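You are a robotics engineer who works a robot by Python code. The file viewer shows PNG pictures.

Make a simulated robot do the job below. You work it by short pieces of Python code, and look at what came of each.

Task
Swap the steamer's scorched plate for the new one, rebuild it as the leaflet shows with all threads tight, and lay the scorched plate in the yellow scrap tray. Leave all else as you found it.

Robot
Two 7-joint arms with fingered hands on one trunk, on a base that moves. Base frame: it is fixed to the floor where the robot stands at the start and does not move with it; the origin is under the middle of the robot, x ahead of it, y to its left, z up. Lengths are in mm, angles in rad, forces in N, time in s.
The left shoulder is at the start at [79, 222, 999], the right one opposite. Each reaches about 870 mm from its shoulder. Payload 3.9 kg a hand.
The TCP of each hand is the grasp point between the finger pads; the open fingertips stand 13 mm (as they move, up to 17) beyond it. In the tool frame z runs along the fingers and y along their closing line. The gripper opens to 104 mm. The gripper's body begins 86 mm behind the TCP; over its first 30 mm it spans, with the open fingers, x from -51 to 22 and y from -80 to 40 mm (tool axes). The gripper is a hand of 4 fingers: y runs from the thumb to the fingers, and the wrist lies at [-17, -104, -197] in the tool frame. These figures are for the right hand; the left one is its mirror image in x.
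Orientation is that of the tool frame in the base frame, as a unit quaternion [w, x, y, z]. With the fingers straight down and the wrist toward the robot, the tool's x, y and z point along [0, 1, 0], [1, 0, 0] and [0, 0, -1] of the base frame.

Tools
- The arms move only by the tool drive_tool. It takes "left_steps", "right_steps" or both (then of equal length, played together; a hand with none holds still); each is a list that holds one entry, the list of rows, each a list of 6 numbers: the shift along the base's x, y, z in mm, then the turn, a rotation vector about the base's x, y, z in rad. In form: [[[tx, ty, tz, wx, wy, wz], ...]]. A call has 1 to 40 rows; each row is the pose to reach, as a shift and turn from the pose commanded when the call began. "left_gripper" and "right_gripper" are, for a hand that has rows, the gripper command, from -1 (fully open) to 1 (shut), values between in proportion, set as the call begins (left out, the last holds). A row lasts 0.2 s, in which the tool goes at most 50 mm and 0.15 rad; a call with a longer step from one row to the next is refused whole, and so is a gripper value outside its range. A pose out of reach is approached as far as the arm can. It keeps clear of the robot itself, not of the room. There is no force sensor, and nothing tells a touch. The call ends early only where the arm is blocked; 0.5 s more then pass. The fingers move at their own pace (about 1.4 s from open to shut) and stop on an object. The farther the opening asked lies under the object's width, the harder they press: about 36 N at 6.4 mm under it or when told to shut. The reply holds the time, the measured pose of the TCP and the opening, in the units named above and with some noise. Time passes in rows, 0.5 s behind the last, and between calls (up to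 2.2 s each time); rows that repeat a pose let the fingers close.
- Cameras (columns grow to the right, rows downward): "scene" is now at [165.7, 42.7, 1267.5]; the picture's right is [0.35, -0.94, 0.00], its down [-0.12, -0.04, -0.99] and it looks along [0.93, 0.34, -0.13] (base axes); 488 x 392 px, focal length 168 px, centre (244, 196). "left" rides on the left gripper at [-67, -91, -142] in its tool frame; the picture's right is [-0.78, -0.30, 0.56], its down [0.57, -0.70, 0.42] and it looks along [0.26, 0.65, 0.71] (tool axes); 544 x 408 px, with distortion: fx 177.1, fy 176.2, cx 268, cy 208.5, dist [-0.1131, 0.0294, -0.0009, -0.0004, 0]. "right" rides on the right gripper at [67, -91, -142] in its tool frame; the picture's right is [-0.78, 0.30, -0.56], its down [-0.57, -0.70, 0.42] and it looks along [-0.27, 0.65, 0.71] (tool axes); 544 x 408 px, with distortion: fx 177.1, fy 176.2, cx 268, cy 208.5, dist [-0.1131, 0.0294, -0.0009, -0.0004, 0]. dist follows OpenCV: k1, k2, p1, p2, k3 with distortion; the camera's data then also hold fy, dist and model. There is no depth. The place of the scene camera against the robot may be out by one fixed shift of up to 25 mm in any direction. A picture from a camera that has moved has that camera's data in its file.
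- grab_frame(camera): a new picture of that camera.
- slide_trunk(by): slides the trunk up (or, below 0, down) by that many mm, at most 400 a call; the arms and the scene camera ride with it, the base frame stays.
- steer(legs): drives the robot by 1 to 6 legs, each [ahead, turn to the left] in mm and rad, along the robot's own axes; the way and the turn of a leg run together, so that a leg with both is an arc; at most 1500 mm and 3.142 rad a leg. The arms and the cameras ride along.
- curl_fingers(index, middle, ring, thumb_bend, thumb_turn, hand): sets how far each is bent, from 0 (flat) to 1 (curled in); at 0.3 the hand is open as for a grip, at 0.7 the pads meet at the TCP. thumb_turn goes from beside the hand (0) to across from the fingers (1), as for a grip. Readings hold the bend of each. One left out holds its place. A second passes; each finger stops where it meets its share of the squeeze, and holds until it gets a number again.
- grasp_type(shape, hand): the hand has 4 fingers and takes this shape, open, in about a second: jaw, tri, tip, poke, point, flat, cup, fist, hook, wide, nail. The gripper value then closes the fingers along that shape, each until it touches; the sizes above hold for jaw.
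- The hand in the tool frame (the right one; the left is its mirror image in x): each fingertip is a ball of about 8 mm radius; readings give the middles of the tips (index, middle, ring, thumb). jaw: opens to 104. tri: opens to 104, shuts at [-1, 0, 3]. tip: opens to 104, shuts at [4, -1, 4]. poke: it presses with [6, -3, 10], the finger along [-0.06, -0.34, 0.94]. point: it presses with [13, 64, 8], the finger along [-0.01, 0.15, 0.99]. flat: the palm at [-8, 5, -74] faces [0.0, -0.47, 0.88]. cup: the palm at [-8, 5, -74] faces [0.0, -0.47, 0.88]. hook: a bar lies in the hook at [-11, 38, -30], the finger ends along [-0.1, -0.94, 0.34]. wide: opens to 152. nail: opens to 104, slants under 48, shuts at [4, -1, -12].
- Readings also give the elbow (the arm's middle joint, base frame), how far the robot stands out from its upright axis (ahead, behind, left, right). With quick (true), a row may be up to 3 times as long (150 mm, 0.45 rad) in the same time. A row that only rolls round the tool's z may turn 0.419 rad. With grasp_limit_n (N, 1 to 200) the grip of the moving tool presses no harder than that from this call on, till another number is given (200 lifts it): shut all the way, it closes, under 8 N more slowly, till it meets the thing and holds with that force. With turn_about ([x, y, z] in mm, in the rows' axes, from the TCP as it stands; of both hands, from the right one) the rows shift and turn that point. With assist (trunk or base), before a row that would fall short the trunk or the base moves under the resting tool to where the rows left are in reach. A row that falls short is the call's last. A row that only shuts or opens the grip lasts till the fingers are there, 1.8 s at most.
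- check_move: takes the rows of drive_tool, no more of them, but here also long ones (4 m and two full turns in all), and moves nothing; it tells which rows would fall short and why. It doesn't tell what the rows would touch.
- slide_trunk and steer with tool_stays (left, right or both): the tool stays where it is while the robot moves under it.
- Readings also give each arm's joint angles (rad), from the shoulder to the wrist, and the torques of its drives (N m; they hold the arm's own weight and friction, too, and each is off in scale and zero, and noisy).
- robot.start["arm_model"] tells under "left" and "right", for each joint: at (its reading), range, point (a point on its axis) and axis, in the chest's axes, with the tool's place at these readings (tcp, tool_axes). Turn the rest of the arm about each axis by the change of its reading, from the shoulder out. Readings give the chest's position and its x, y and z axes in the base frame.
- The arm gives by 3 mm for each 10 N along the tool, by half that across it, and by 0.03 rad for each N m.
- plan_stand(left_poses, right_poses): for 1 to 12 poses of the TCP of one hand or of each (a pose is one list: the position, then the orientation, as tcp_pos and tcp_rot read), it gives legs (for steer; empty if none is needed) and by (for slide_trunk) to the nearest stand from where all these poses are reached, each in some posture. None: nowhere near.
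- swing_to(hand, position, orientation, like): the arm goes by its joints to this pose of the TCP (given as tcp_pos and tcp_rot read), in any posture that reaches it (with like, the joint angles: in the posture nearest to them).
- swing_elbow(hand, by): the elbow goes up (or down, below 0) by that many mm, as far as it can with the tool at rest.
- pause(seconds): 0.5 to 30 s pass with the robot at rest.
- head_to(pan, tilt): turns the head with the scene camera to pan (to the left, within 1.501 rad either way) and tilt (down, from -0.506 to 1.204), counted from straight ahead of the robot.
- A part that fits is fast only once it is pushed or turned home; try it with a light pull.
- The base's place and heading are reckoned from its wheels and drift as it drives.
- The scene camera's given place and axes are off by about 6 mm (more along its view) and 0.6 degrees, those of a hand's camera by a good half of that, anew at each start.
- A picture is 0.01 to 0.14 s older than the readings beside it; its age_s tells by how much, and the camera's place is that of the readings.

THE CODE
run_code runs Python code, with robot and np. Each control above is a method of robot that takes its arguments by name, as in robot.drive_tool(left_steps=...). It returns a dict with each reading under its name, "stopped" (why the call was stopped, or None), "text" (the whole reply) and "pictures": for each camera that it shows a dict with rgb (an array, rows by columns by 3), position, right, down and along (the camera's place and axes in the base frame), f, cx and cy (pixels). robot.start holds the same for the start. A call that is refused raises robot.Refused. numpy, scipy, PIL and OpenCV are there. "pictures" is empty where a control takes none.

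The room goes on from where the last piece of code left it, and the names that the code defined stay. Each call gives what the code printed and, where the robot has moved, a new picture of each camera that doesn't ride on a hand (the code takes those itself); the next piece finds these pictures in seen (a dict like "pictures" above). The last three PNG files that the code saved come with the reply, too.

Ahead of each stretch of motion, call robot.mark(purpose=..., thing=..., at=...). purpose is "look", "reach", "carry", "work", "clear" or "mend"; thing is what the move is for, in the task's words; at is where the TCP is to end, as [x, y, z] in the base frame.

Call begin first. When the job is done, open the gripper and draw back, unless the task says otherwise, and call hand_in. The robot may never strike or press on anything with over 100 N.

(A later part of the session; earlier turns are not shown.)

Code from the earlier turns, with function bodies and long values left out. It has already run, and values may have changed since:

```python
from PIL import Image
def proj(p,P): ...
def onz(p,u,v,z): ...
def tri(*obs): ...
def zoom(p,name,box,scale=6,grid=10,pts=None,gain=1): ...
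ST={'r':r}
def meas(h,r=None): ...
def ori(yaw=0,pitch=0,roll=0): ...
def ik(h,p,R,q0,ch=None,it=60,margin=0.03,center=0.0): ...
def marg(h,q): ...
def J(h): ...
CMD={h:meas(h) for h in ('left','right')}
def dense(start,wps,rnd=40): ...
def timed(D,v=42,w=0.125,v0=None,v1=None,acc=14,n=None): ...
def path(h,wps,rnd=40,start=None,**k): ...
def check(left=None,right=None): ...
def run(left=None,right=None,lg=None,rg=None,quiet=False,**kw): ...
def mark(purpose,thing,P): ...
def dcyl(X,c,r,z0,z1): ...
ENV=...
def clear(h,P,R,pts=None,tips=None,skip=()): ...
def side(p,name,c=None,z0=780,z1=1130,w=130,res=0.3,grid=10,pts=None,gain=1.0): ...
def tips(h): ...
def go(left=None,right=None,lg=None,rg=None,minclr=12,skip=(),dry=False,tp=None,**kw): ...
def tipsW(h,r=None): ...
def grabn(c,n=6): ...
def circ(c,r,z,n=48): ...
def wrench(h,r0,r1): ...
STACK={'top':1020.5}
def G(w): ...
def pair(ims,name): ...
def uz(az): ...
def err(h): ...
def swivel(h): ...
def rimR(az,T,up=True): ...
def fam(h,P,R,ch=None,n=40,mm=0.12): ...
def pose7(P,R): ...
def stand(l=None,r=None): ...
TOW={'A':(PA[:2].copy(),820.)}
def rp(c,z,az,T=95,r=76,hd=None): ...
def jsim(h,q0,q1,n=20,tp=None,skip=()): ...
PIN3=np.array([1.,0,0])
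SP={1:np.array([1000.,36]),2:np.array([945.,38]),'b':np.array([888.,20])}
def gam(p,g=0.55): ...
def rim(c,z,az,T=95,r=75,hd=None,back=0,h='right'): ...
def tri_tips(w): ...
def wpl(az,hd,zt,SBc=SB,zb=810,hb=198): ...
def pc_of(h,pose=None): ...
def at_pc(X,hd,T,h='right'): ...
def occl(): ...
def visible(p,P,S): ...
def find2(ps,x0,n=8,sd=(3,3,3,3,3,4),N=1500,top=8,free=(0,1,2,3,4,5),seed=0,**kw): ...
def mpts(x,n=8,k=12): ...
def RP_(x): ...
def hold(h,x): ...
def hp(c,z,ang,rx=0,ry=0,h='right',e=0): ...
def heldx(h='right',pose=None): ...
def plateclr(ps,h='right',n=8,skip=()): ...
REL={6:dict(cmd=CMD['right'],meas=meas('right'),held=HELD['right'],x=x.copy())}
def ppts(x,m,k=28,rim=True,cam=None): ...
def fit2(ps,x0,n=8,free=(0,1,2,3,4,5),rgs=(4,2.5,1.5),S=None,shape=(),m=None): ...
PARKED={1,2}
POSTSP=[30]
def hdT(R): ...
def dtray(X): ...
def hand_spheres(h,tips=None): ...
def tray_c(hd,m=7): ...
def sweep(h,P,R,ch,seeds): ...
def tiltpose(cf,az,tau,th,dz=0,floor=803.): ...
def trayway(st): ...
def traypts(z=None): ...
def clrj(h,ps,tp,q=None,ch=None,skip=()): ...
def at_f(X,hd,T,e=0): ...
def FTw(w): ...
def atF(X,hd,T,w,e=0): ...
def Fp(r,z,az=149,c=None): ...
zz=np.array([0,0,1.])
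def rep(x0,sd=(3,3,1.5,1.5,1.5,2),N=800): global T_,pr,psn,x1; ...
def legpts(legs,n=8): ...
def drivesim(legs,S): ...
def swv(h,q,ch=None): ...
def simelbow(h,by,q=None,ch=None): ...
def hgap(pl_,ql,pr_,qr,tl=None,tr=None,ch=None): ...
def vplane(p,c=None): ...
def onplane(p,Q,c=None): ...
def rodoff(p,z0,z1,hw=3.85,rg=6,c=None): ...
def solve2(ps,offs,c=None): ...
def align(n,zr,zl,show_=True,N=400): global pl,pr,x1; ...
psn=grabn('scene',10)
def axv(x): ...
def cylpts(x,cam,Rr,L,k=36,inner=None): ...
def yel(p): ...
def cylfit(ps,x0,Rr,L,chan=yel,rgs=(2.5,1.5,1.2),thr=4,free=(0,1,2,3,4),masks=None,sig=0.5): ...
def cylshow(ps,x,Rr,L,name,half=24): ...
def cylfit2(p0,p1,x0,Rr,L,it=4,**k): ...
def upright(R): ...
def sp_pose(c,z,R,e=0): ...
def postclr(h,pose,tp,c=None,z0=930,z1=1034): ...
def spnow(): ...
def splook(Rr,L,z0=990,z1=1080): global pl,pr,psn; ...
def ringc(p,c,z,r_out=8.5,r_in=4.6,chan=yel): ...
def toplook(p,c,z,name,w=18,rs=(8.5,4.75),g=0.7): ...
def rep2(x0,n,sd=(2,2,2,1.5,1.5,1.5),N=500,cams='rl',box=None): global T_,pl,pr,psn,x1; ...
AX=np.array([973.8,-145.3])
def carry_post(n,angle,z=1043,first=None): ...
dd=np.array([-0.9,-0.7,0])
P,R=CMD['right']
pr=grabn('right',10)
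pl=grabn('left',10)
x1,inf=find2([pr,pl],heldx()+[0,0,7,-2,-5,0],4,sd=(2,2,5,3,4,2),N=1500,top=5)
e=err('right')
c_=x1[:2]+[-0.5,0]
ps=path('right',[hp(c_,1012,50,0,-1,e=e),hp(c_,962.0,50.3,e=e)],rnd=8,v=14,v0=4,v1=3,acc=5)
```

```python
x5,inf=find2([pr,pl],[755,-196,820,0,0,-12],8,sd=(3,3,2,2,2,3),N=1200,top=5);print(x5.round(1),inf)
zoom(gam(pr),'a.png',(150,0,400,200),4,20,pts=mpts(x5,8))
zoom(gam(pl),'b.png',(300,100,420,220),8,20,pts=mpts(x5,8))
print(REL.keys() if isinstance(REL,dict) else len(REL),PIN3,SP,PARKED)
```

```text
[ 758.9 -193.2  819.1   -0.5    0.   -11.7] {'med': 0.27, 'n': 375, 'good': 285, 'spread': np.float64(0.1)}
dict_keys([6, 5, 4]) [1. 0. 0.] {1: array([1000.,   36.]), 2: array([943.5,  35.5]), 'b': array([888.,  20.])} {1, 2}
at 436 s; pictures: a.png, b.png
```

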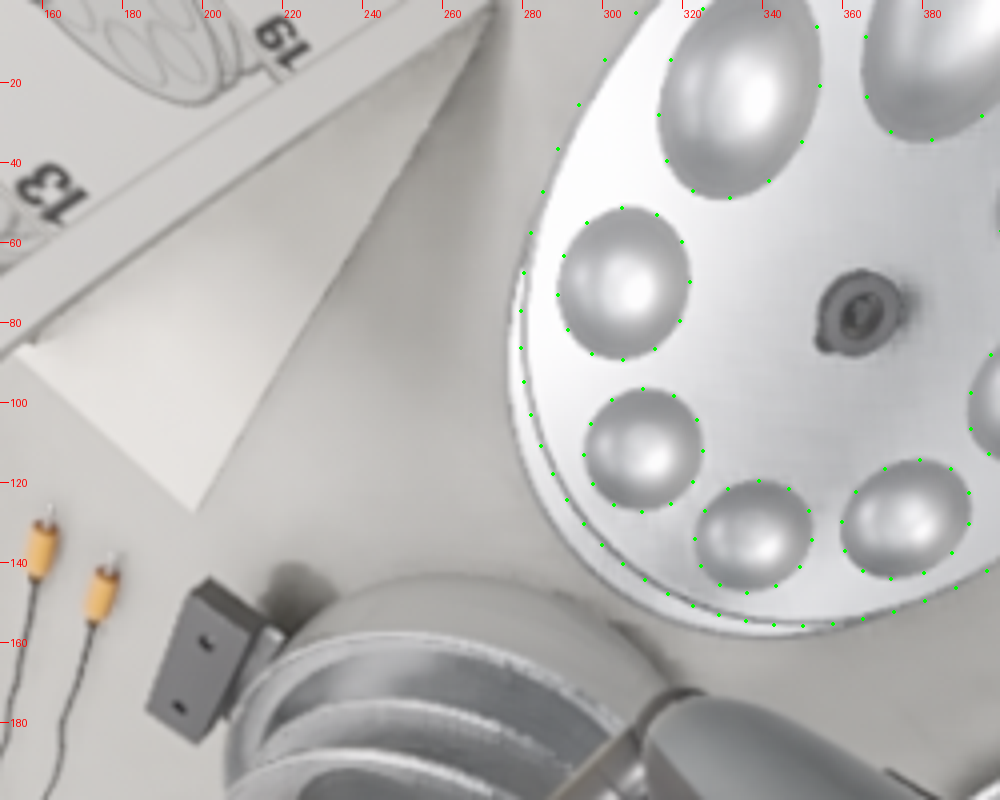

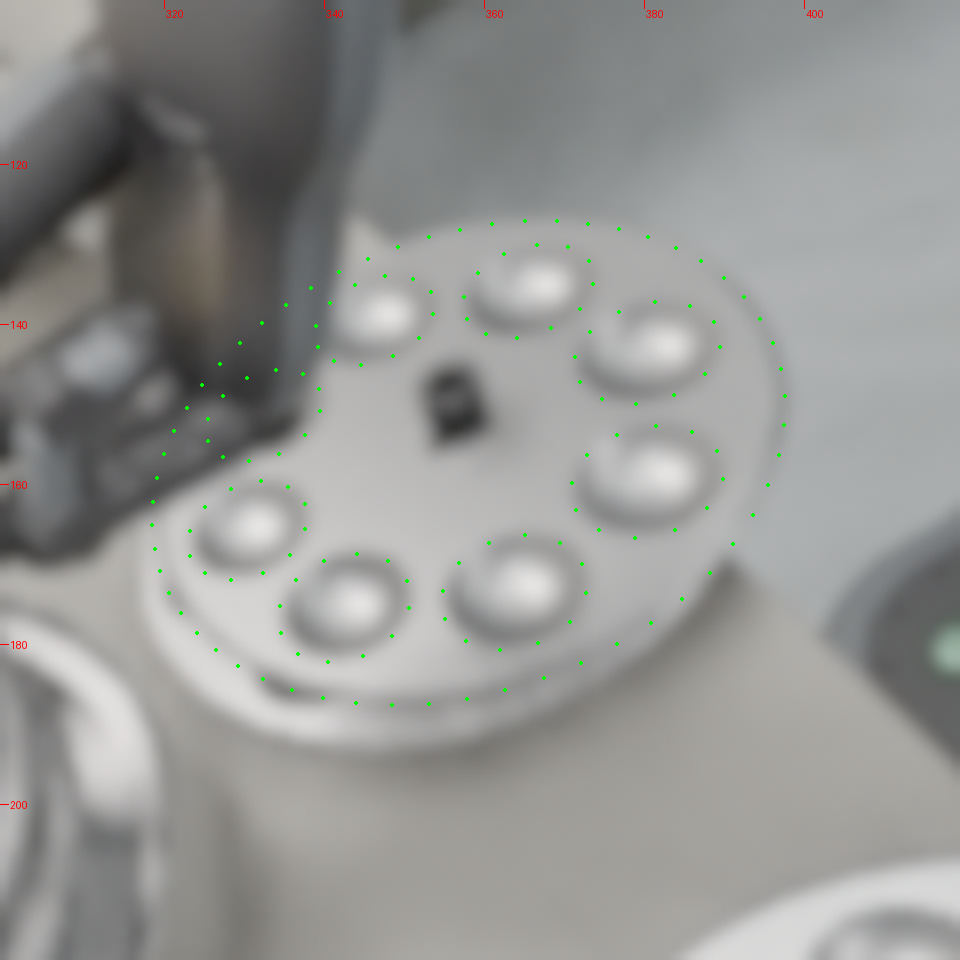

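```python
s3=onz(pr,364.4,77.6,837.8);print(s3.round(1),onz(pl,356,148.3,837).round(1))
X=pc_of('right');hd,T=hdT(CMD['right'][1]);u=uz(hd);print(X.round(1),hd,T)
TOW['B']=(x5[:2].copy(),820.)
ENV['sp3']=lambda X:dcyl(X,s3[:2],8,819,838)
az5=190.8
pre=atF(Fp(112,808.5,az5,x5),az5,58,12)
mark('clear','plate 4 of the steamer',pre[0])
run(right=[at_pc(X+0.5*zz,hd,T-1),at_pc(X+0.5*zz,hd,T-2),at_pc(X+0.5*zz,hd,T-2.5)],rg=G(12));print(ST['r']['right_fingertips'])
b_=dense(CMD['right'],[at_pc(X+30*u+0.5*zz,hd,83)+(10,),at_pc((740,-180,945),186,76),at_pc((625,-215,885),190,64),pre],40)
ps=timed(b_,v=38,v0=8)
Q=clrj('right',ps,tri_tips(12));print(len(ps),round(min(marg('right',q) for q in Q),2),check(right=ps)[:30])
for yaw in (-50,-60,-75,-90):
    R=ori(yaw);pk=(np.r_[s3[:2],836.5]-R@PIN3,R);hv=(pk[0]+[0,0,40],R)
    pls=path('left',[(np.array([800,-120,960.]),R),hv,pk],rnd=40,v=38)
    Ql=clrj('left',pls,tips('left'));print(yaw,len(pls),round(min(marg('left',q) for q in Ql),2),hgap(pls[-1],Ql[-1],ps[-1],Q[-1],tr=tri_tips(12)))
```

```text
[ 751.7 -196.3  837.8] [ 751.4 -192.   837. ]
[ 899.8 -153.8  960.7] 184.60193542846005 86.69288531504336
right t 437.3 P [ 897.13 -152.91  960.1 ] dP [ 0.92  2.23 -1.02] dR [-0.1  -0.34 -0.24] open 12.1 q [ 1.3   0.53 -1.76  1.84  0.34 -1.29 -1.19] tq [15.12  2.92  7.71  2.54 -1.15 -0.26 -0.02]
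[[7.4, 12.7, 4.4], [-10.6, 13.0, 3.5], [-30.3, -5.1, -60.4], [0.0, -15.3, 2.5]]
least-motion 0.1 [ 1.06  0.61 -2.02  2.23  0.31 -1.35 -1.09] {'bench': (54, 18, 10), 'stack': (11, 6, 0), 'pileB': (10, 18, 10)}
11 0.11 every row is in reach
right fi
least-motion 0.2 [ 0.42  0.75 -1.11  2.06  0.43 -0.92  0.44] {'bench': (25, 6, 10), 'stack': (50, 6, 3), 'pileB': (5, 6, 10), 'sp3': (12, 18, 10)}
-50 11 0.28 (12, 32, 30)
least-motion 0.2 [ 0.46  0.77 -1.09  2.05  0.62 -0.88  0.2 ] {'bench': (25, 6, 10), 'stack': (50, 6, 3), 'pileB': (5, 6, 10), 'sp3': (12, 18, 10)}
-60 11 0.31 (30, 32, 30)
least-motion 0.2 [ 0.53  0.78 -1.08  2.01  0.92 -0.88 -0.17] {'bench': (25, 6, 10), 'stack': (52, 6, 3), 'pileB': (5, 6, 10), 'sp3': (12, 18, 10)}
-75 11 0.38 (60, 32, 30)
least-motion 0.2 [ 0.6   0.76 -1.05  1.93  1.2  -0.95 -0.54] {'bench': (25, 6, 10), 'stack': (53, 6, 3), 'pileB': (5, 6, 10), 'sp3': (12, 18, 10)}
-90 11 0.48 (65, 0, 18)
at 438 s; pictures: scene
```

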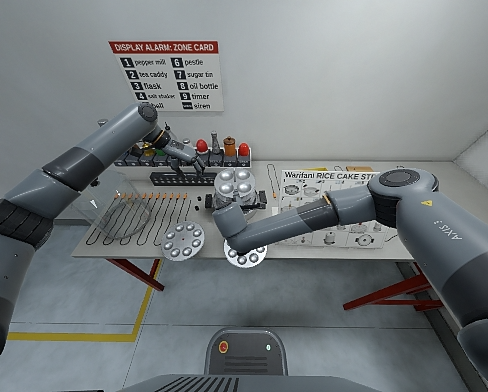

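```python
def camat(h,pose,p):
    "the picture's camera data with the hand at another pose"
    P0,R0=meas(h);P,R=pose;M=R@R0.T;q=dict(p);q['position']=P+M@(p['position']-P0)
    for k in ('right','down','along'):q[k]=M@p[k]
    return q
R=ori(-85);pk=(np.r_[s3[:2],836.5]-R@PIN3,R);ql,_,_=ik('left',*pk,J('left'))
for Xw,hd_,T_w in (((640,-220,880),191,88),((665,-235,900),195,90),((690,-275,930),200,90),((720,-300,960),205,92)):
    W_=at_pc(Xw,hd_,T_w);q=camat('right',W_,pr)
    ps=path('right',[at_pc(X+30*u+0.5*zz,hd,83)+(10,),W_],rnd=40,v=38,v0=8);Q=clrj('right',ps,tri_tips(12))
    print(Xw,proj(q,[[*AX,1060],[*AX,1033],[*AX,960],s3]).round().tolist(),round(np.linalg.norm(q['position'][:2]-AX)),np.degrees(np.arctan2(*(AX-q['position'][:2])[::-1])).round(),hgap(pk,ql,W_,Q[-1],tr=tri_tips(12)))
```

```text
least-motion 0.1 [ 1.    0.49 -2.26  2.2  -0.27 -1.75 -0.86] {'stack': (10, 6, 0), 'pileB': (45, 3, 6), 'sp3': (52, 1, 5)}
(640, -220, 880) [[147.0, 368.0], [157.0, 352.0], [177.0, 317.0], [238.0, 246.0]] 499 20.0 (86, 2, 0)
least-motion 0.2 [ 1.06  0.64 -2.27  2.26 -0.37 -1.64 -0.92] {'stack': (10, 6, 0), 'pileB': (53, 9, 6), 'sp3': (57, 8, 4)}
(665, -235, 900) [[157.0, 351.0], [166.0, 336.0], [185.0, 303.0], [256.0, 236.0]] 482 24.0 (59, 4, 0)
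least-motion 0.2 [ 1.11  0.95 -2.29  2.39 -0.53 -1.39 -1.01] {'stack': (10, 6, 0)}
(690, -275, 930) [[175.0, 339.0], [182.0, 326.0], [200.0, 294.0], [281.0, 232.0]] 475 32.0 (45, 5, 6)
least-motion 0.2 [ 1.14  1.23 -2.25  2.43 -0.66 -1.11 -1.07] {'stack': (11, 6, 0)}
(720, -300, 960) [[190.0, 322.0], [197.0, 309.0], [213.0, 280.0], [302.0, 224.0]] 464 38.0 (49, 5, 6)
at 438 s; pictures: none, as the robot has not moved
```

```python
WB=at_pc((652,-228,888),193,88)
ps=path('right',[at_pc(X+30*u+0.5*zz,hd,83)+(10,),at_pc((740,-200,945),189,86),WB],rnd=40,v=38,v0=8)
R=ori(-85);pk=(np.r_[s3[:2],836.5]-R@PIN3,R);hv=(pk[0]+[0,0,32],R)
pls=[CMD['left']]*3+path('left',[(np.array([790,-130,975.]),R),hv],rnd=60,v=38)
N=max(len(ps),len(pls));ps+=[ps[-1]]*(N-len(ps));pls+=[pls[-1]]*(N-len(pls))
STACK['top']=960;POSTSP[0]=0
Q=clrj('right',ps,tri_tips(12),skip=('stack',));Ql=clrj('left',pls,tips('left'))
gs=[hgap(pls[i],Ql[i],ps[max(i-1,0)],Q[max(i-1,0)],tr=tri_tips(12))[0] for i in range(N)];print(N,gs)
assert min(gs)>35 and 'every row' in check(left=pls,right=ps)
mark('reach','black spacer',pk[0])
run(left=pls,right=ps)
pr=grabn('right',10);pl=grabn('left',10)
x5,inf=find2([pr,pl],x5,8,sd=(2,2,2,1,1,1),N=500,top=5);print(x5.round(1),inf)
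x4n,inf=find2([pr],[*AX,960,0,0,50.3],4,sd=(2,2,2,1,1,1),N=500,top=5);print(x4n.round(1),inf)
Tl=tipsW('left');print(Tl.round(1))
zoom(gam(pl,.7),'a.png',(220,200,330,310),8,10,pts=np.r_[Tl,circ(s3,8,837.8,16)])
pair([side(gam(pr,.8),None,c=s3,z0=800,z1=900,w=45,res=0.13,pts=np.r_[Tl,[s3]]),side(gam(pr,.8),None,c=AX,z0=920,z1=1080,w=45,res=0.2)],'b.png')
```

```text
least-motion 0.2 [ 1.04  0.56 -2.26  2.24 -0.3  -1.69 -0.88] {'pileB': (52, 6, 8)}
least-motion 0.2 [ 0.61  0.8  -1.03  2.03  1.14 -0.96 -0.37] {'bench': (57, 6, 13), 'stack': (39, 6, 6), 'pileB': (37, 6, 13), 'sp3': (26, 6, 13)}
14 [135, 135, 155, 166, 167, 165, 163, 162, 155, 137, 110, 91, 80, 75]
left t 441.5 P [ 749.76 -193.57  866.4 ] dP [-0.94  2.83 -2.1 ] dR [ 0.21 -0.15  0.02] open 38.0 q [ 0.59  0.8  -1.02  2.03  1.13 -0.97 -0.38] tq [13.07  2.01  9.19  6.26 -0.68  0.36  0.05]
right t 441.5 P [ 649.93 -226.78  885.4 ] dP [ 1.32  3.03 -2.23] dR [ 0.11 -0.13 -0.12] open 11.6 q [ 1.05  0.55 -2.26  2.23 -0.29 -1.68 -0.87] tq [ 8.79  1.16  3.82  6.88 -1.22 -0.51 -0.02]
[ 761.5 -193.8  820.4    1.6   -0.5  -10.8] {'med': 0.42, 'n': 281, 'good': 162, 'spread': np.float64(1.2)}
[1115.7 -116.6  957.6    1.6   -0.3   65.3] {'med': 0.31, 'n': 95, 'good': 65, 'spread': np.float64(205.7)}
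[[ 742.4 -220.6  862.8]
 [ 762.8 -218.7  862. ]
 [ 779.  -183.9  920.3]
 [ 747.5 -166.5  863.2]]
at 442 s; pictures: scene, a.png, b.png
```

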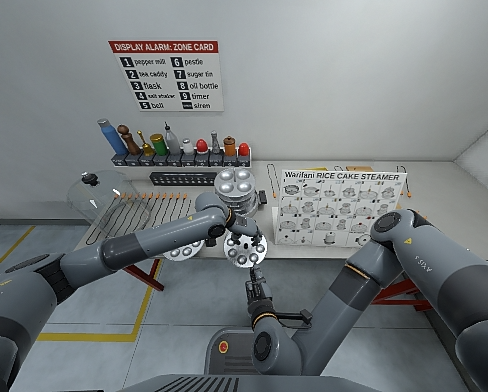

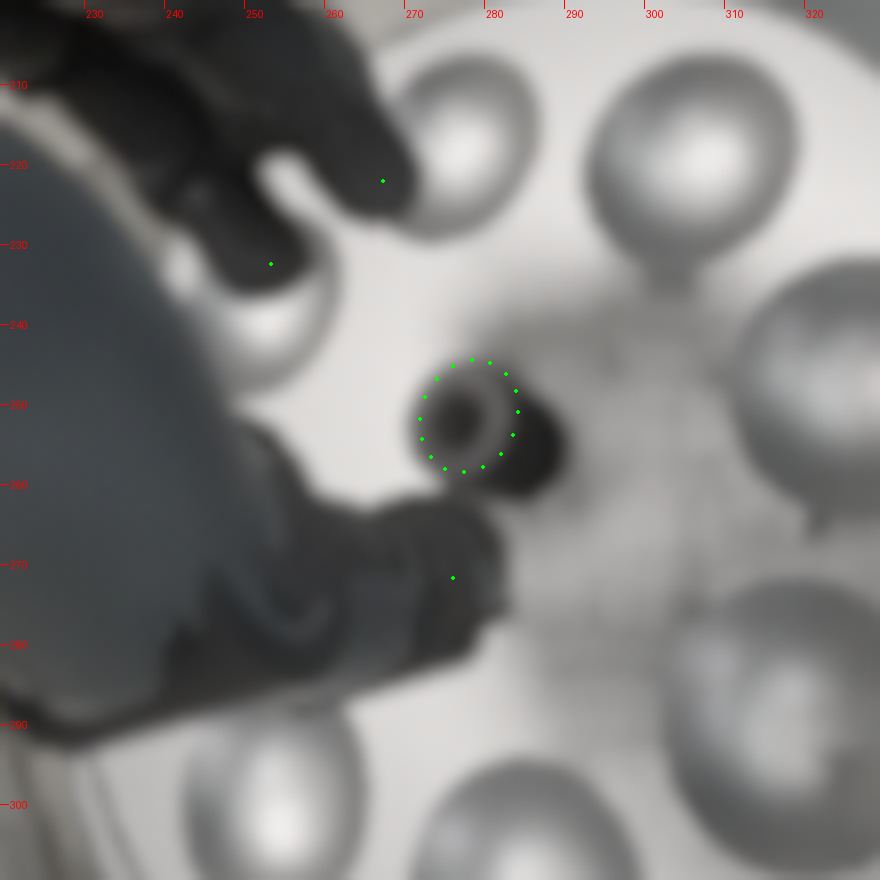

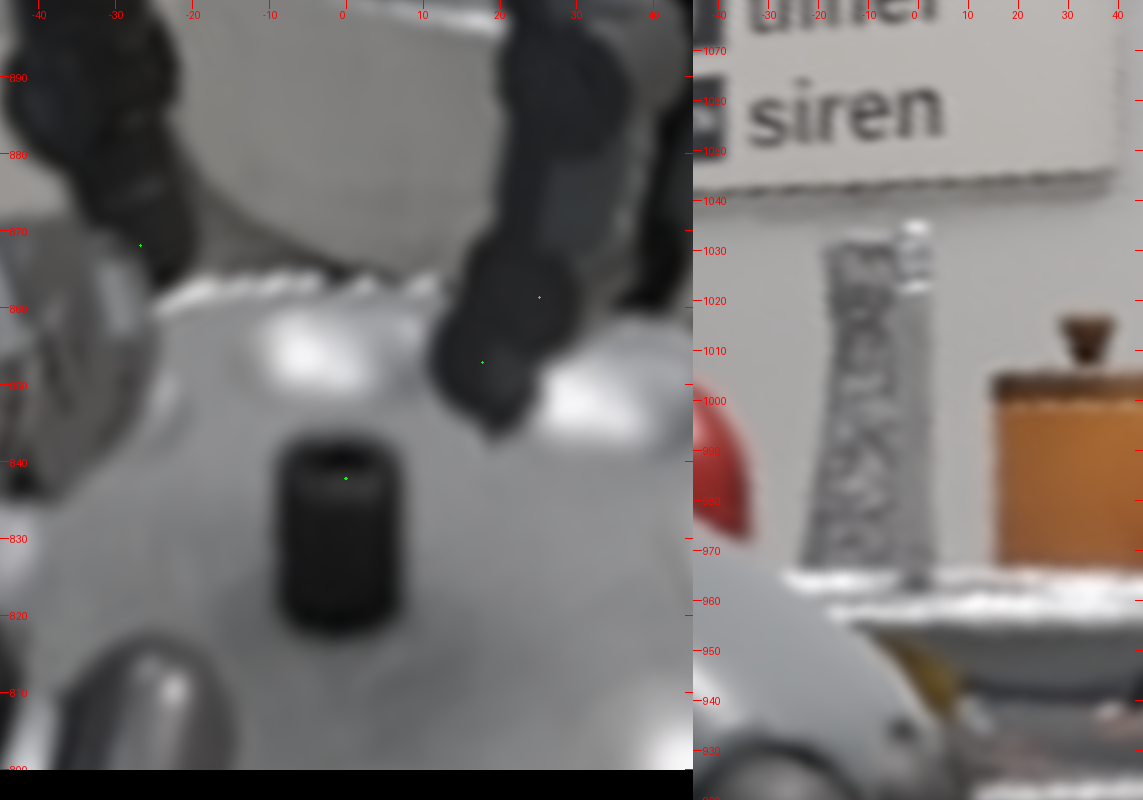

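```python
n3,V=vplane(pr,s3[:2]);ut=proj(pr,[np.r_[s3[:2],839.6]-0.8*V])[0]
s3n,rs=tri((pl,277,252),(pr,*ut));print(s3n,rs,onz(pl,277,252,838).round(1))
s3=np.array([753.0,-195.0,838.])
e=err('left');R=CMD['left'][1]
pk=(np.r_[s3[:2],836.0]-R@np.array([1,-1.5,0])-e*[1,0.6,0],R);print(pk[0])
ps=path('left',[(pk[0]+[0,0,12],R),pk],rnd=6,v=12,v0=6,v1=4)
go(left=ps,skip=('sp3','pileB'))
pr=grabn('right',8);pl=grabn('left',8);Tl=tipsW('left');print(Tl.round(1))
zoom(gam(pl,.7),'a.png',(220,200,330,310),8,10,pts=np.r_[Tl,circ(s3,8,837.8,16)])
side(gam(pr,.8),'b.png',c=s3,z0=800,z1=880,w=45,res=0.11,pts=np.r_[Tl,[s3]])
```

```text
[ 752.1 -195.3  839.3] [0.2, 0.2] [ 753.  -196.2  838. ]
[ 753.08 -198.28  836.  ]
sim left 3 err 0.0 margin 0.51 q [ 0.58  0.75 -1.06  1.95  1.11 -0.93 -0.42] elbow [ 547.  183. 1080.] {'bench': (24, 6, 2)}
left t 442.6 P [ 752.93 -198.88  833.1 ] dP [-0.14 -0.6  -2.9 ] dR [ 0.21 -0.15 -0.09] open 38.0 q [ 0.58  0.75 -1.06  1.95  1.1  -0.93 -0.42] tq [12.04  2.54  9.15  6.77 -0.69  0.4   0.04]
[[ 745.5 -225.9  829.5]
 [ 765.9 -224.   828.7]
 [ 782.2 -189.2  887. ]
 [ 750.7 -171.8  829.9]]
at 443 s; pictures: scene, a.png, b.png
```

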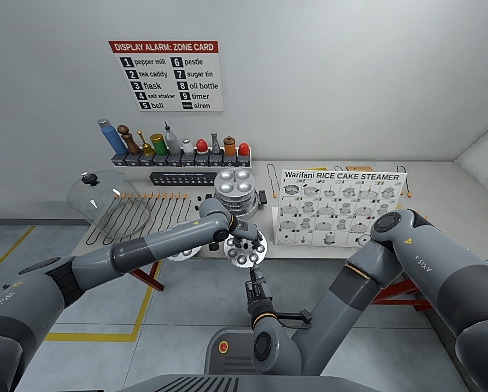

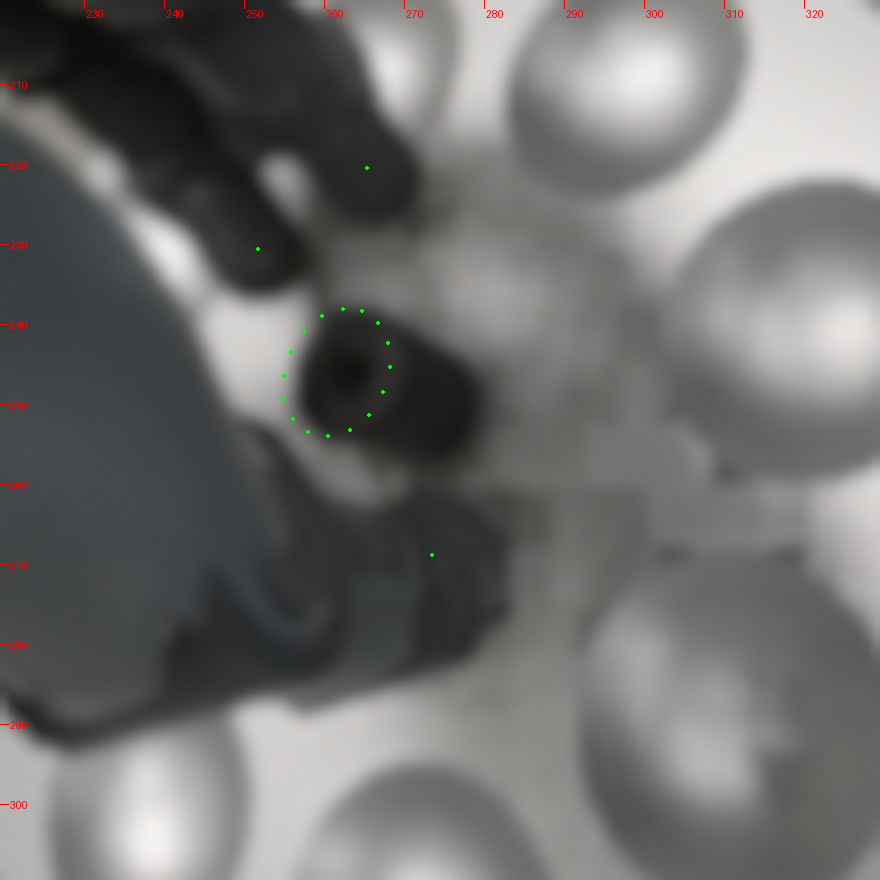

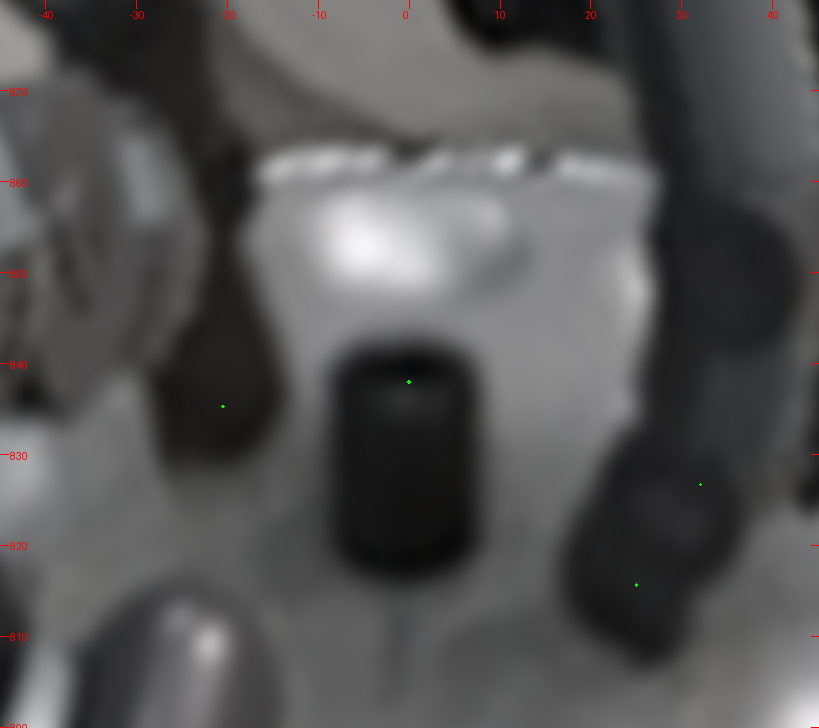

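```python
P,R=CMD['left'];P2=P+[-1.5,1.5,2.0]
run(left=[(P2,R)]*5,lg=1,grasp_limit_n=10);print(ST['r']['left_fingertips'],tipsW('left').round(1).tolist())
pr=grabn('right',8);pl=grabn('left',8);Tl=tipsW('left')
zoom(gam(pl,.6),'a.png',(230,210,300,280),12,10,pts=np.r_[Tl,circ(s3,8,837.8,16)])
side(gam(pr,.7),'b.png',c=s3,z0=800,z1=880,w=45,res=0.11,pts=np.r_[Tl,[s3]])
```

```text
left t 444.0 P [ 751.36 -196.07  836.8 ] dP [-0.21  0.71 -1.2 ] dR [ 0.11 -0.02  0.02] open 11.9 q [ 0.57  0.76 -1.05  1.96  1.1  -0.93 -0.42] tq [12.76  2.26  9.08  6.67 -0.73  0.24  0.07]
[[-7.3, 11.6, 3.9], [11.1, 10.4, 4.0], [30.1, -7.3, -53.8], [-0.1, -17.3, 2.9]] [[745.1, -208.3, 832.9], [763.3, -205.5, 832.8], [780.7, -186.3, 890.6], [749.8, -178.8, 833.9]]
at 444 s; pictures: scene, a.png, b.png
```

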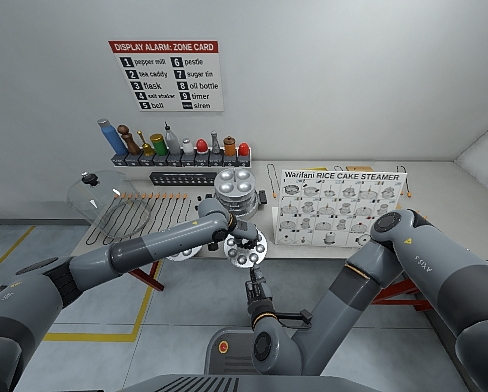

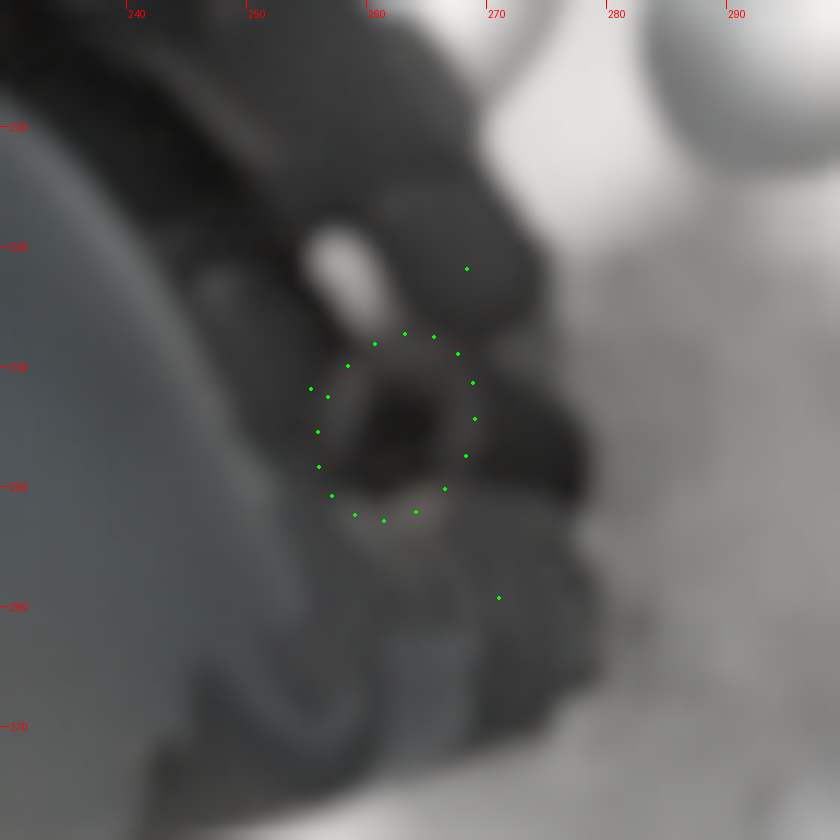

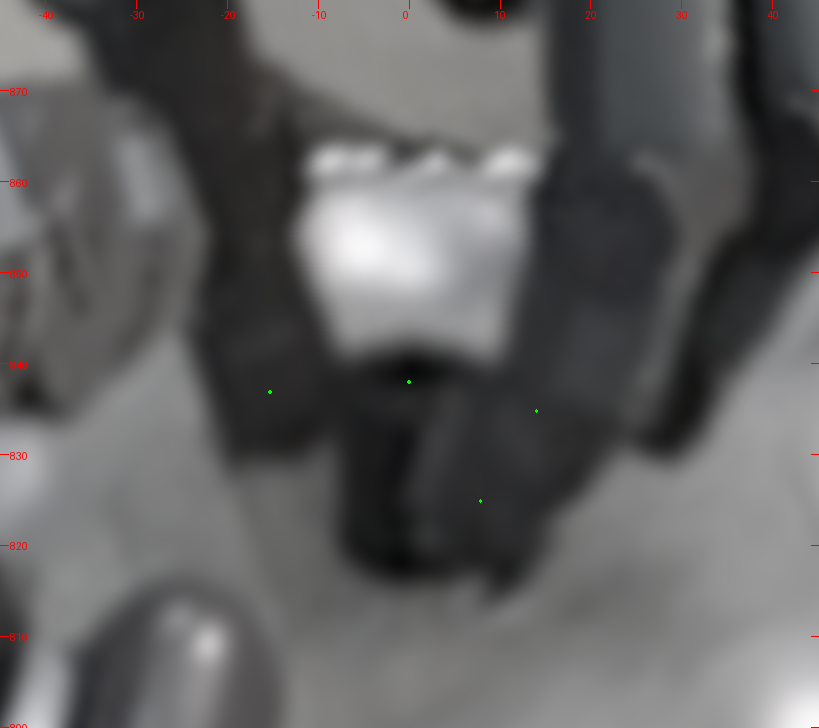

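```python
Pl,Rl=meas('left');SPC=dict(p=Rl.T@(np.array([752.4,-195.3,829.0])-Pl),w=Rl.T@zz);print(SPC);REF=pl
ENV.pop('sp3')
R=CMD['left'][1];AXL=np.array([973.5,-144.5])
ps=path('left',[sp_pose((753,-195),880,R),sp_pose((800,-180),1015,R),sp_pose((900,-158),1064,R),sp_pose(AXL,1060,R)+(10,),sp_pose(AXL,1049,R)],rnd=40,v=38,v0=6,v1=5)
Q=clrj('left',ps,tips('left'));print(len(ps),min(hgap(p_,q_,CMD['right'],J('right'))[0] for p_,q_ in zip(ps,Q)))
assert 'every row' in check(left=ps)
mark('carry','black spacer',sp_pose(AXL,969.5,R)[0])
run(left=ps)
def splook2(L=18.7,z0=1000,z1=1080,zp=960):
    global pr,pl,psn
    pr=grabn('right',14);pl=grabn('left',14);psn=grabn('scene',8);x=spnow();print('by hand',x.round(1),ST['r']['left_fingertips'])
    E=[x[:3]+axv(x)*L/2,x[:3]-axv(x)*L/2]
    pair([side(gam(pr,0.7),None,c=AX,z0=z0,z1=z1,w=26,res=0.1,pts=E),side(gam(pl,0.55),None,c=AX,z0=zp-25,z1=z1,w=30,res=(z1-zp+25)/800,pts=E),side(gam(psn,0.7),None,c=AX,z0=zp-15,z1=z1,w=28,res=(z1-zp+15)/800,pts=E)],'a.png')
    ims=[]
    for p in (REF,pl): zoom(gam(p,.5),'t.png',(240,220,300,280),9,10);ims.append(Image.open('t.png').copy())
    pair(ims,'t.png');print(vplane(pr)[1].round(2),vplane(pl)[1].round(2))
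    return x
x=splook2()
```

```text
{'p': array([ 1.1 , -0.66,  7.8 ]), 'w': array([ 0., -0., -1.])}
least-motion 0.2 [ 1.18  0.6  -0.76  1.21  1.63 -1.37 -0.79] {'bench': (39, 6, 0), 'post': (15, 6, 12), 'pileB': (19, 6, 0)}
13 76
left t 447.1 P [ 972.21 -144.87 1057.  ] dP [-0.26  0.38  0.2 ] dR [ 0.11 -0.02 -0.2 ] open 11.2 q [ 1.17  0.6  -0.75  1.22  1.62 -1.38 -0.79] tq [20.37  5.77  9.49  4.61 -0.43  0.27  0.09]
by hand [ 973.2 -144.1 1049.2    0.    -0. ] [[-8.0, 10.2, 2.9], [11.1, 10.4, 4.0], [30.5, -5.5, -63.3], [1.3, -14.7, 1.9]]
[ 0.38 -0.93  0.  ] [-0.73 -0.69  0.  ]
at 447 s; pictures: scene, a.png, t.png
```

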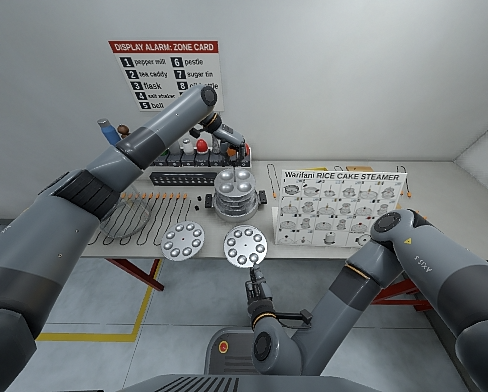

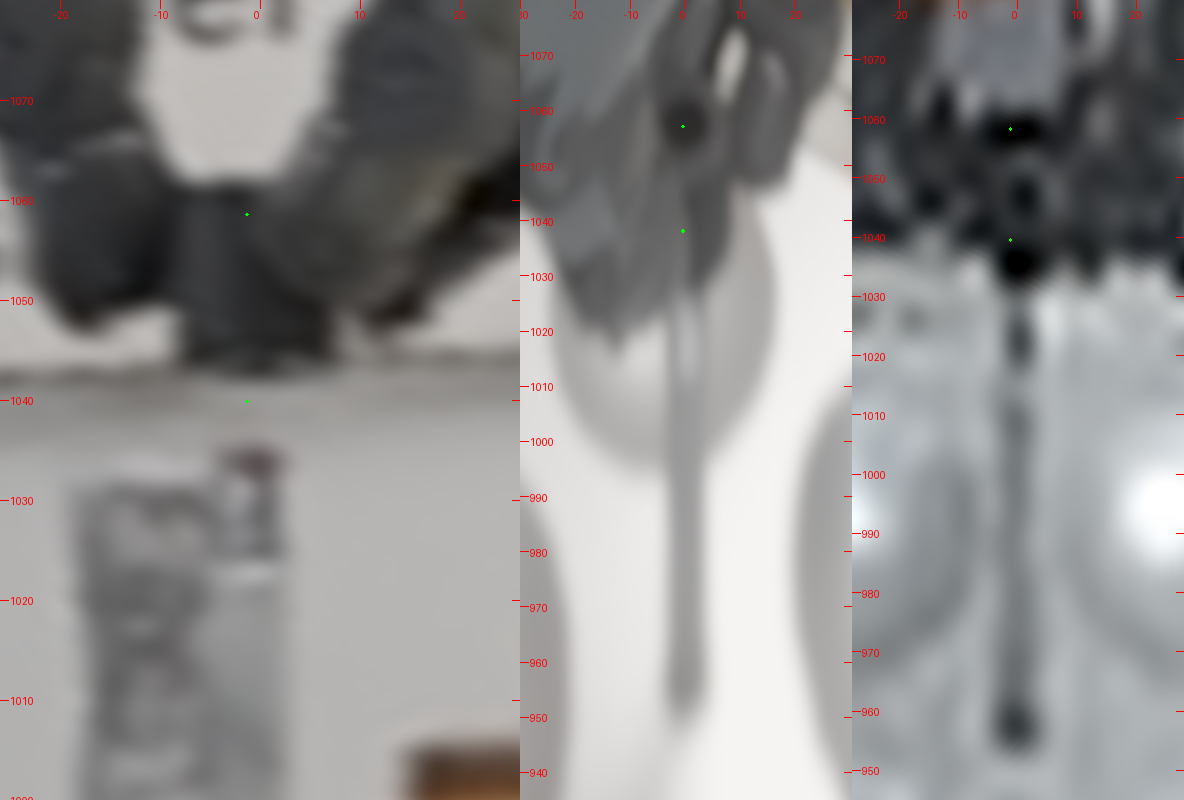

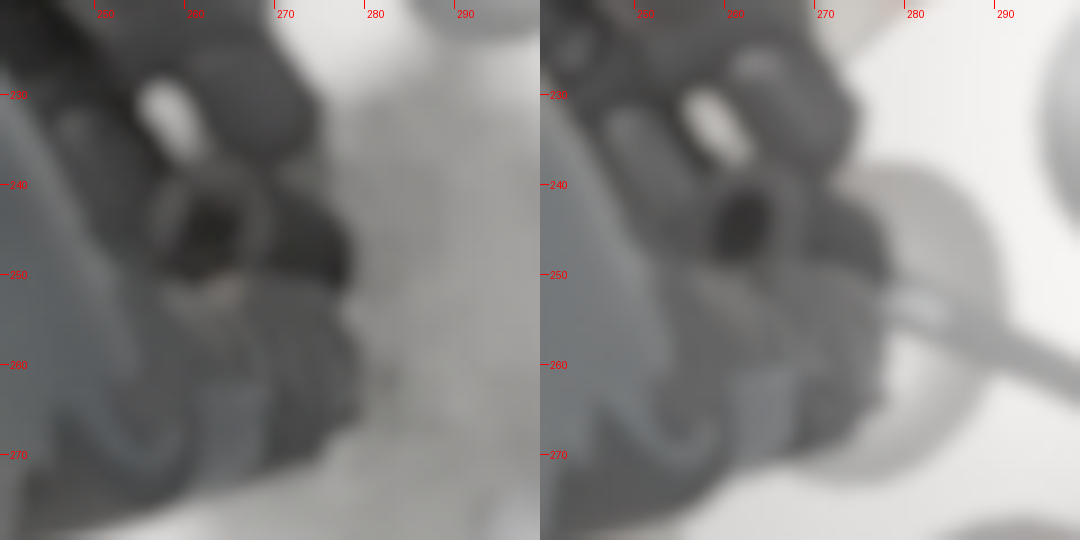

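```python
P,R=CMD['left'];dd=np.array([0,0.2,0])
run(left=[(P+dd-4*zz,R),(P+dd-7.5*zz,R),(P+dd-10.5*zz,R)])
x=splook2()
```

```text
left t 448.2 P [ 972.14 -144.07 1045.3 ] dP [-0.33  0.98 -1.  ] dR [ 0.21 -0.15  0.02] open 11.2 q [ 1.16  0.59 -0.76  1.22  1.61 -1.36 -0.8 ] tq [20.61  5.84  9.39  4.62 -0.42  0.31  0.11]
by hand [ 973.2 -143.3 1037.5   -0.1   -0.1] [[-8.0, 10.2, 2.9], [11.1, 10.4, 4.0], [30.5, -5.5, -63.3], [1.3, -14.7, 1.9]]
[ 0.38 -0.93  0.  ] [-0.73 -0.69  0.  ]
at 448 s; pictures: scene, a.png, t.png
```

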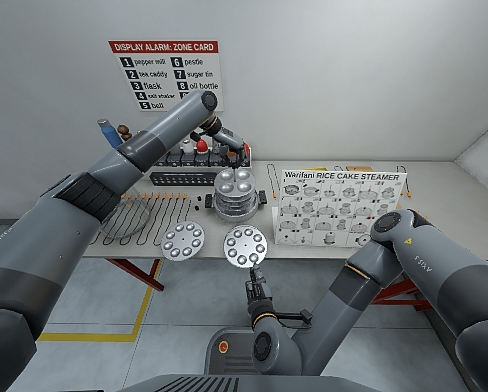

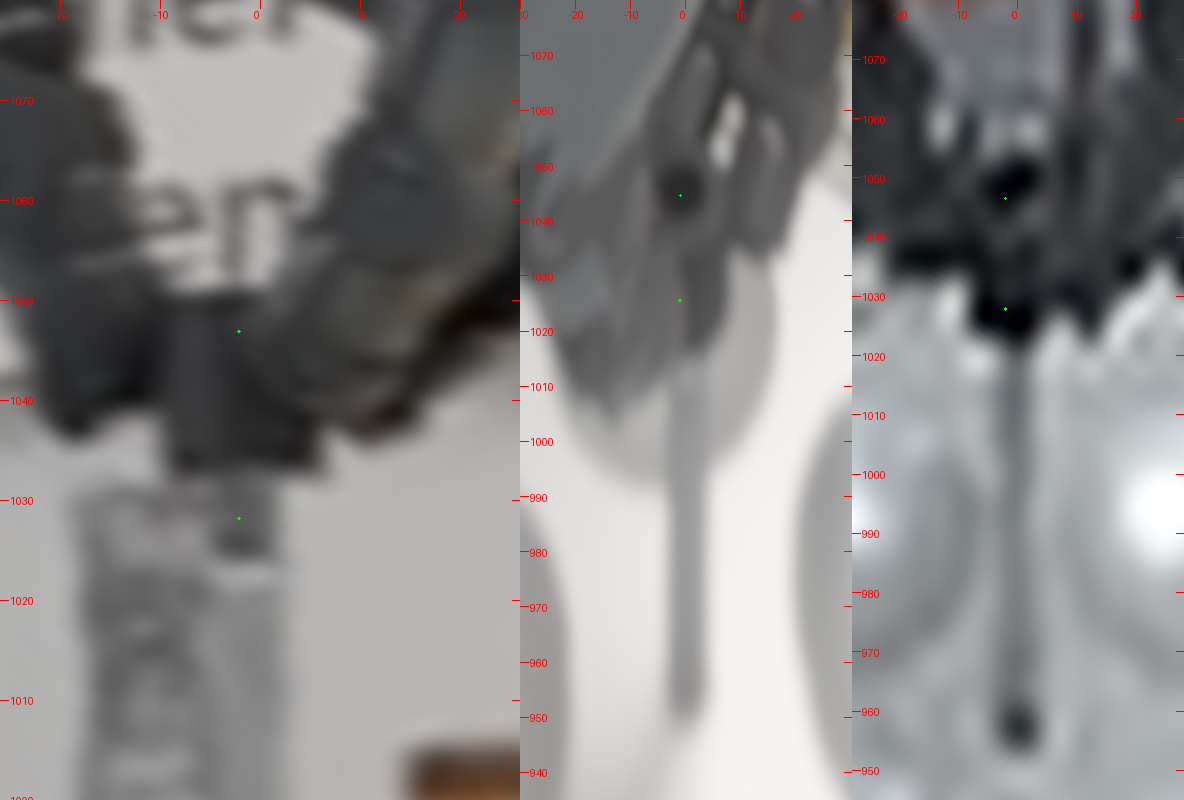

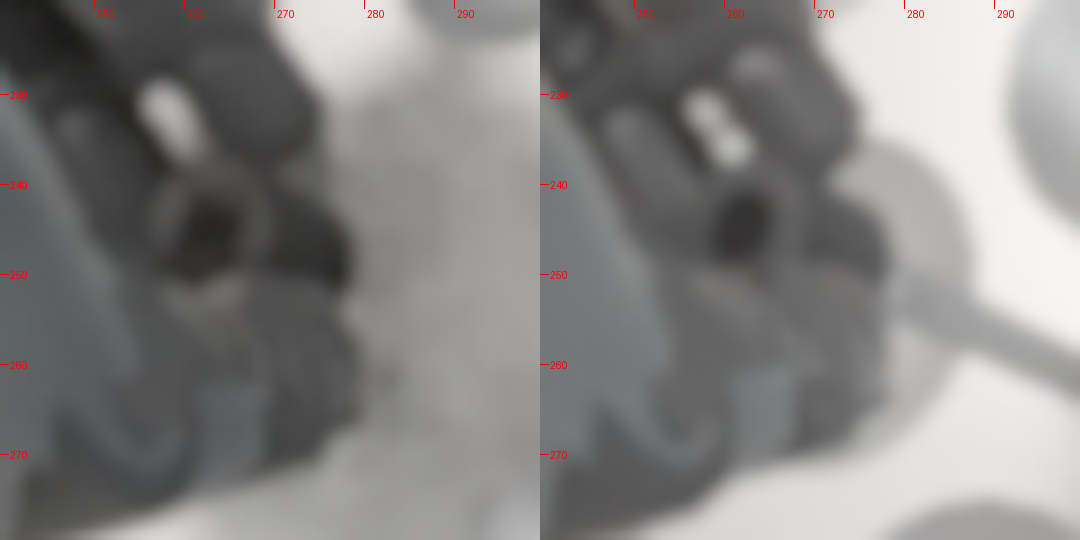

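```python
P,R=CMD['left'];dd=np.array([0.2,-0.7,0])
ps=path('left',[(P+dd-10*zz,R),(P+dd-70*zz,R)],rnd=3,v=16,v0=4,v1=3,acc=5);print(len(ps),postclr('left',ps[-1],tips('left'),z0=960))
r0=ST['r'];run(left=ps);print(wrench('left',r0,ST['r']))
x=splook2(z0=940,z1=1020)
```

```text
7 [(0, 3.0), (18, 3.3), (6, 3.6), (19, 6.1), (1, 9.1), (7, 9.5), (20, 10.8), (21, 13.7)]
left t 450.0 P [ 972.01 -144.12  975.4 ] dP [-0.66  1.63 -0.9 ] dR [ 0.23 -0.04  0.02] open 11.6 q [ 1.09  0.55 -0.81  1.15  1.59 -1.27 -0.89] tq [21.51  4.62  9.72  4.73 -0.45  0.49 -0.01]
(array([ 0.9, -1.2,  0.2]), array([ 0.9 , -1.22,  0.33,  0.11, -0.03,  0.18, -0.12]))
by hand [ 973.  -143.3  967.6   -0.    -0.1] [[-8.0, 10.2, 2.9], [11.4, 9.8, 3.5], [30.5, -5.5, -63.3], [-0.2, -14.6, 2.4]]
[ 0.38 -0.93  0.  ] [-0.73 -0.68  0.  ]
at 450 s; pictures: scene, a.png, t.png
```

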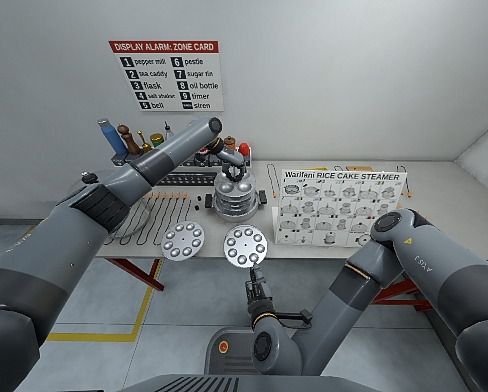

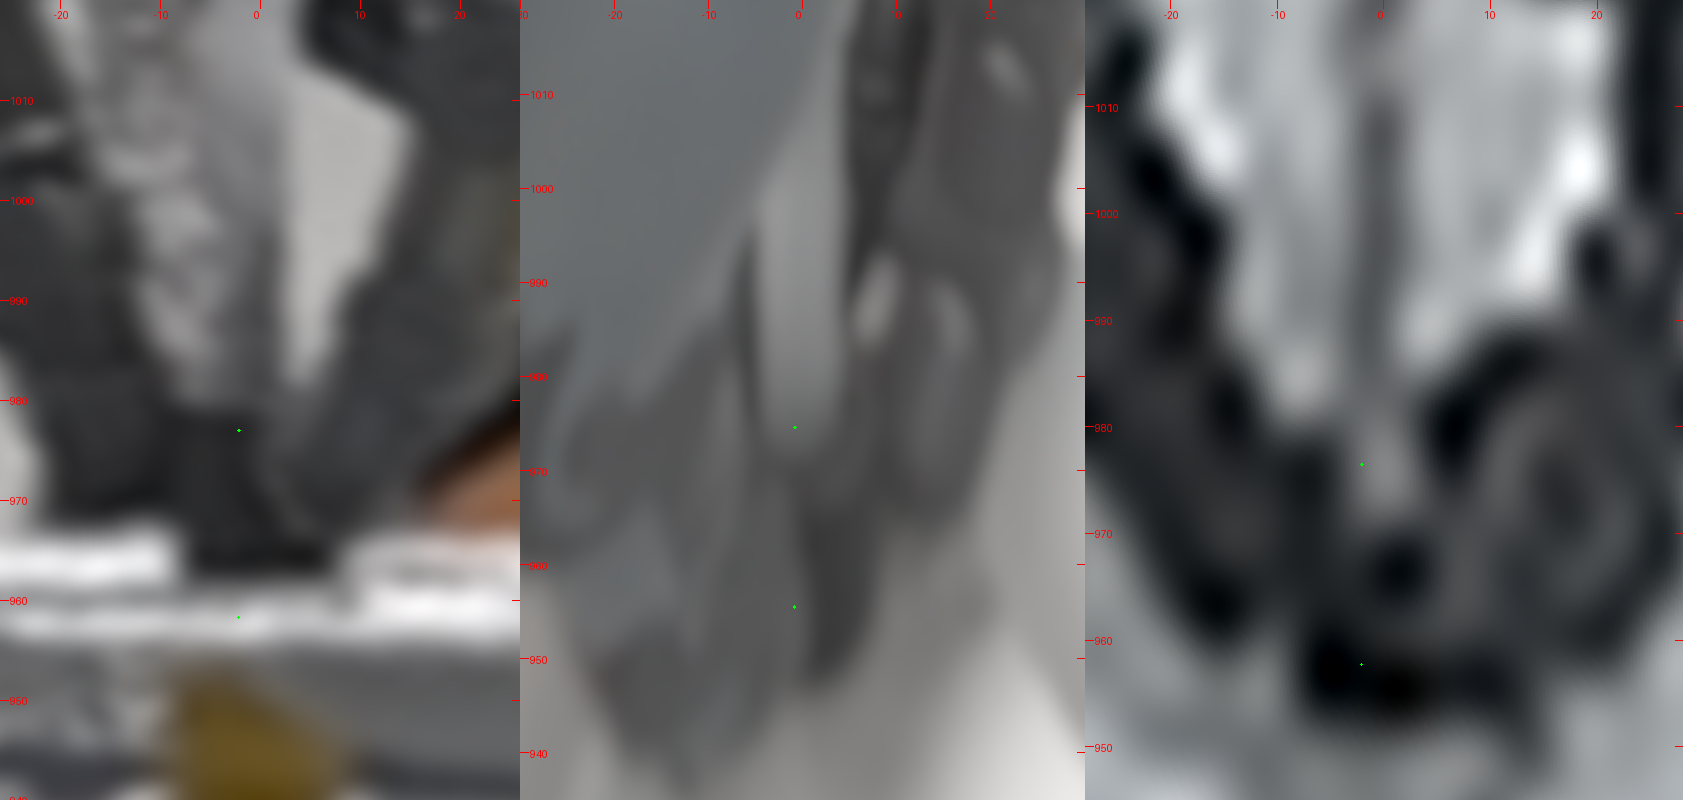

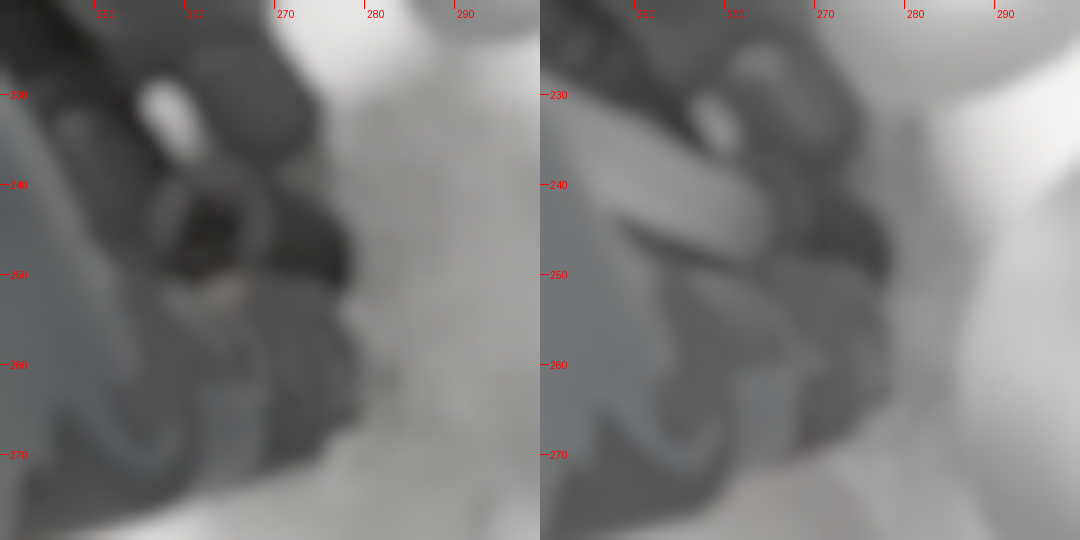

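```python
P,R=CMD['left']
x5=np.array([760,-193.4,819.5,0,0,-11.4]);az5=191.
SP[2]=np.array([945.,37.5]); SP[1]=np.array([1001.5,38.])
R2=ori(-58);pk=(np.r_[SP[2],817.5]-R2@np.array([1,-1,0]),R2);hv=(pk[0]+[0,0,34],R2)
mark('clear','black spacer',P+[0,0,75])
run(left=[(P,R),(P+[0,0,1.],R)],lg=G(36));print(ST['r']['left_fingertips'])
POSTSP[0]=20
a_=dense(CMD['left'],[(P+[0,0,85],R,22),(np.array([950,25,1010.]),ori(-68)),(hv[0]+[0,0,60],R2),hv],45)
pre=atF(Fp(112,808.5,az5,x5),az5,58,12)
b_=dense(CMD['right'],[at_pc((635,-218,850),192,70),pre],25)
pls=timed(a_,v=38);ps=timed(b_,n=len(pls))
Ql=clrj('left',pls,tips('left'));Q=clrj('right',ps,tri_tips(12));print(len(ps),[postclr('left',p_,tips('left'),z0=960)[0] for p_ in pls[:6]],min(hgap(pls[i],Ql[i],ps[i],Q[i])[0] for i in range(len(ps))),check(left=pls,right=ps)[:30])
print(clear('left',*pk,None,tips('left')))
```

```text
left t 451.7 P [ 973.85 -145.63  976.7 ] dP [ 1.18  0.13 -0.6 ] dR [ 0.11 -0.02  0.02] open 36.3 q [ 1.09  0.55 -0.81  1.15  1.59 -1.27 -0.89] tq [21.04  5.03  9.17  4.54 -0.23  0.12  0.07]
[[-9.7, 24.8, 3.3], [11.1, 26.1, 4.0], [30.8, -6.5, -54.0], [-0.3, -27.5, 2.8]]
least-motion 0.1 [ 0.67  0.85 -0.74  1.36  1.49 -0.95 -0.72] {'bench': (40, 6, 12), 'pot': (6, 1, 12), 'dome': (56, 37, 12), 'stack': (24, 6, 0), 'post': (12, 6, 3), 'sp': (26, 18, 12)}
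least-motion 0.0 [ 1.08  0.62 -2.02  2.24  0.32 -1.34 -1.09] {'bench': (53, 18, 12), 'pileB': (10, 18, 12)}
13 [(18, 16.2), (18, 16.2), (6, 17.3), (6, 11.7), (1, 36.7), (2, 64.3)] 271 every row is in reach
left fin
{'bench': (6, 6), 'side': (887, 4), 'wall': (324, 17), 'leaflet': (321, 5), 'leafback': (371, 5), 'shelf': (100, 16), 'pot': (-4, 2), 'dome': (60, 31), 'stack': (46, 5), 'post': (123, 5), 'pileA': (55, 19), 'sp': (11, 18), 'pileB': (177, 1), 'tray': (421, 4), 'orange': (1164, 5)}
at 452 s; pictures: scene
```

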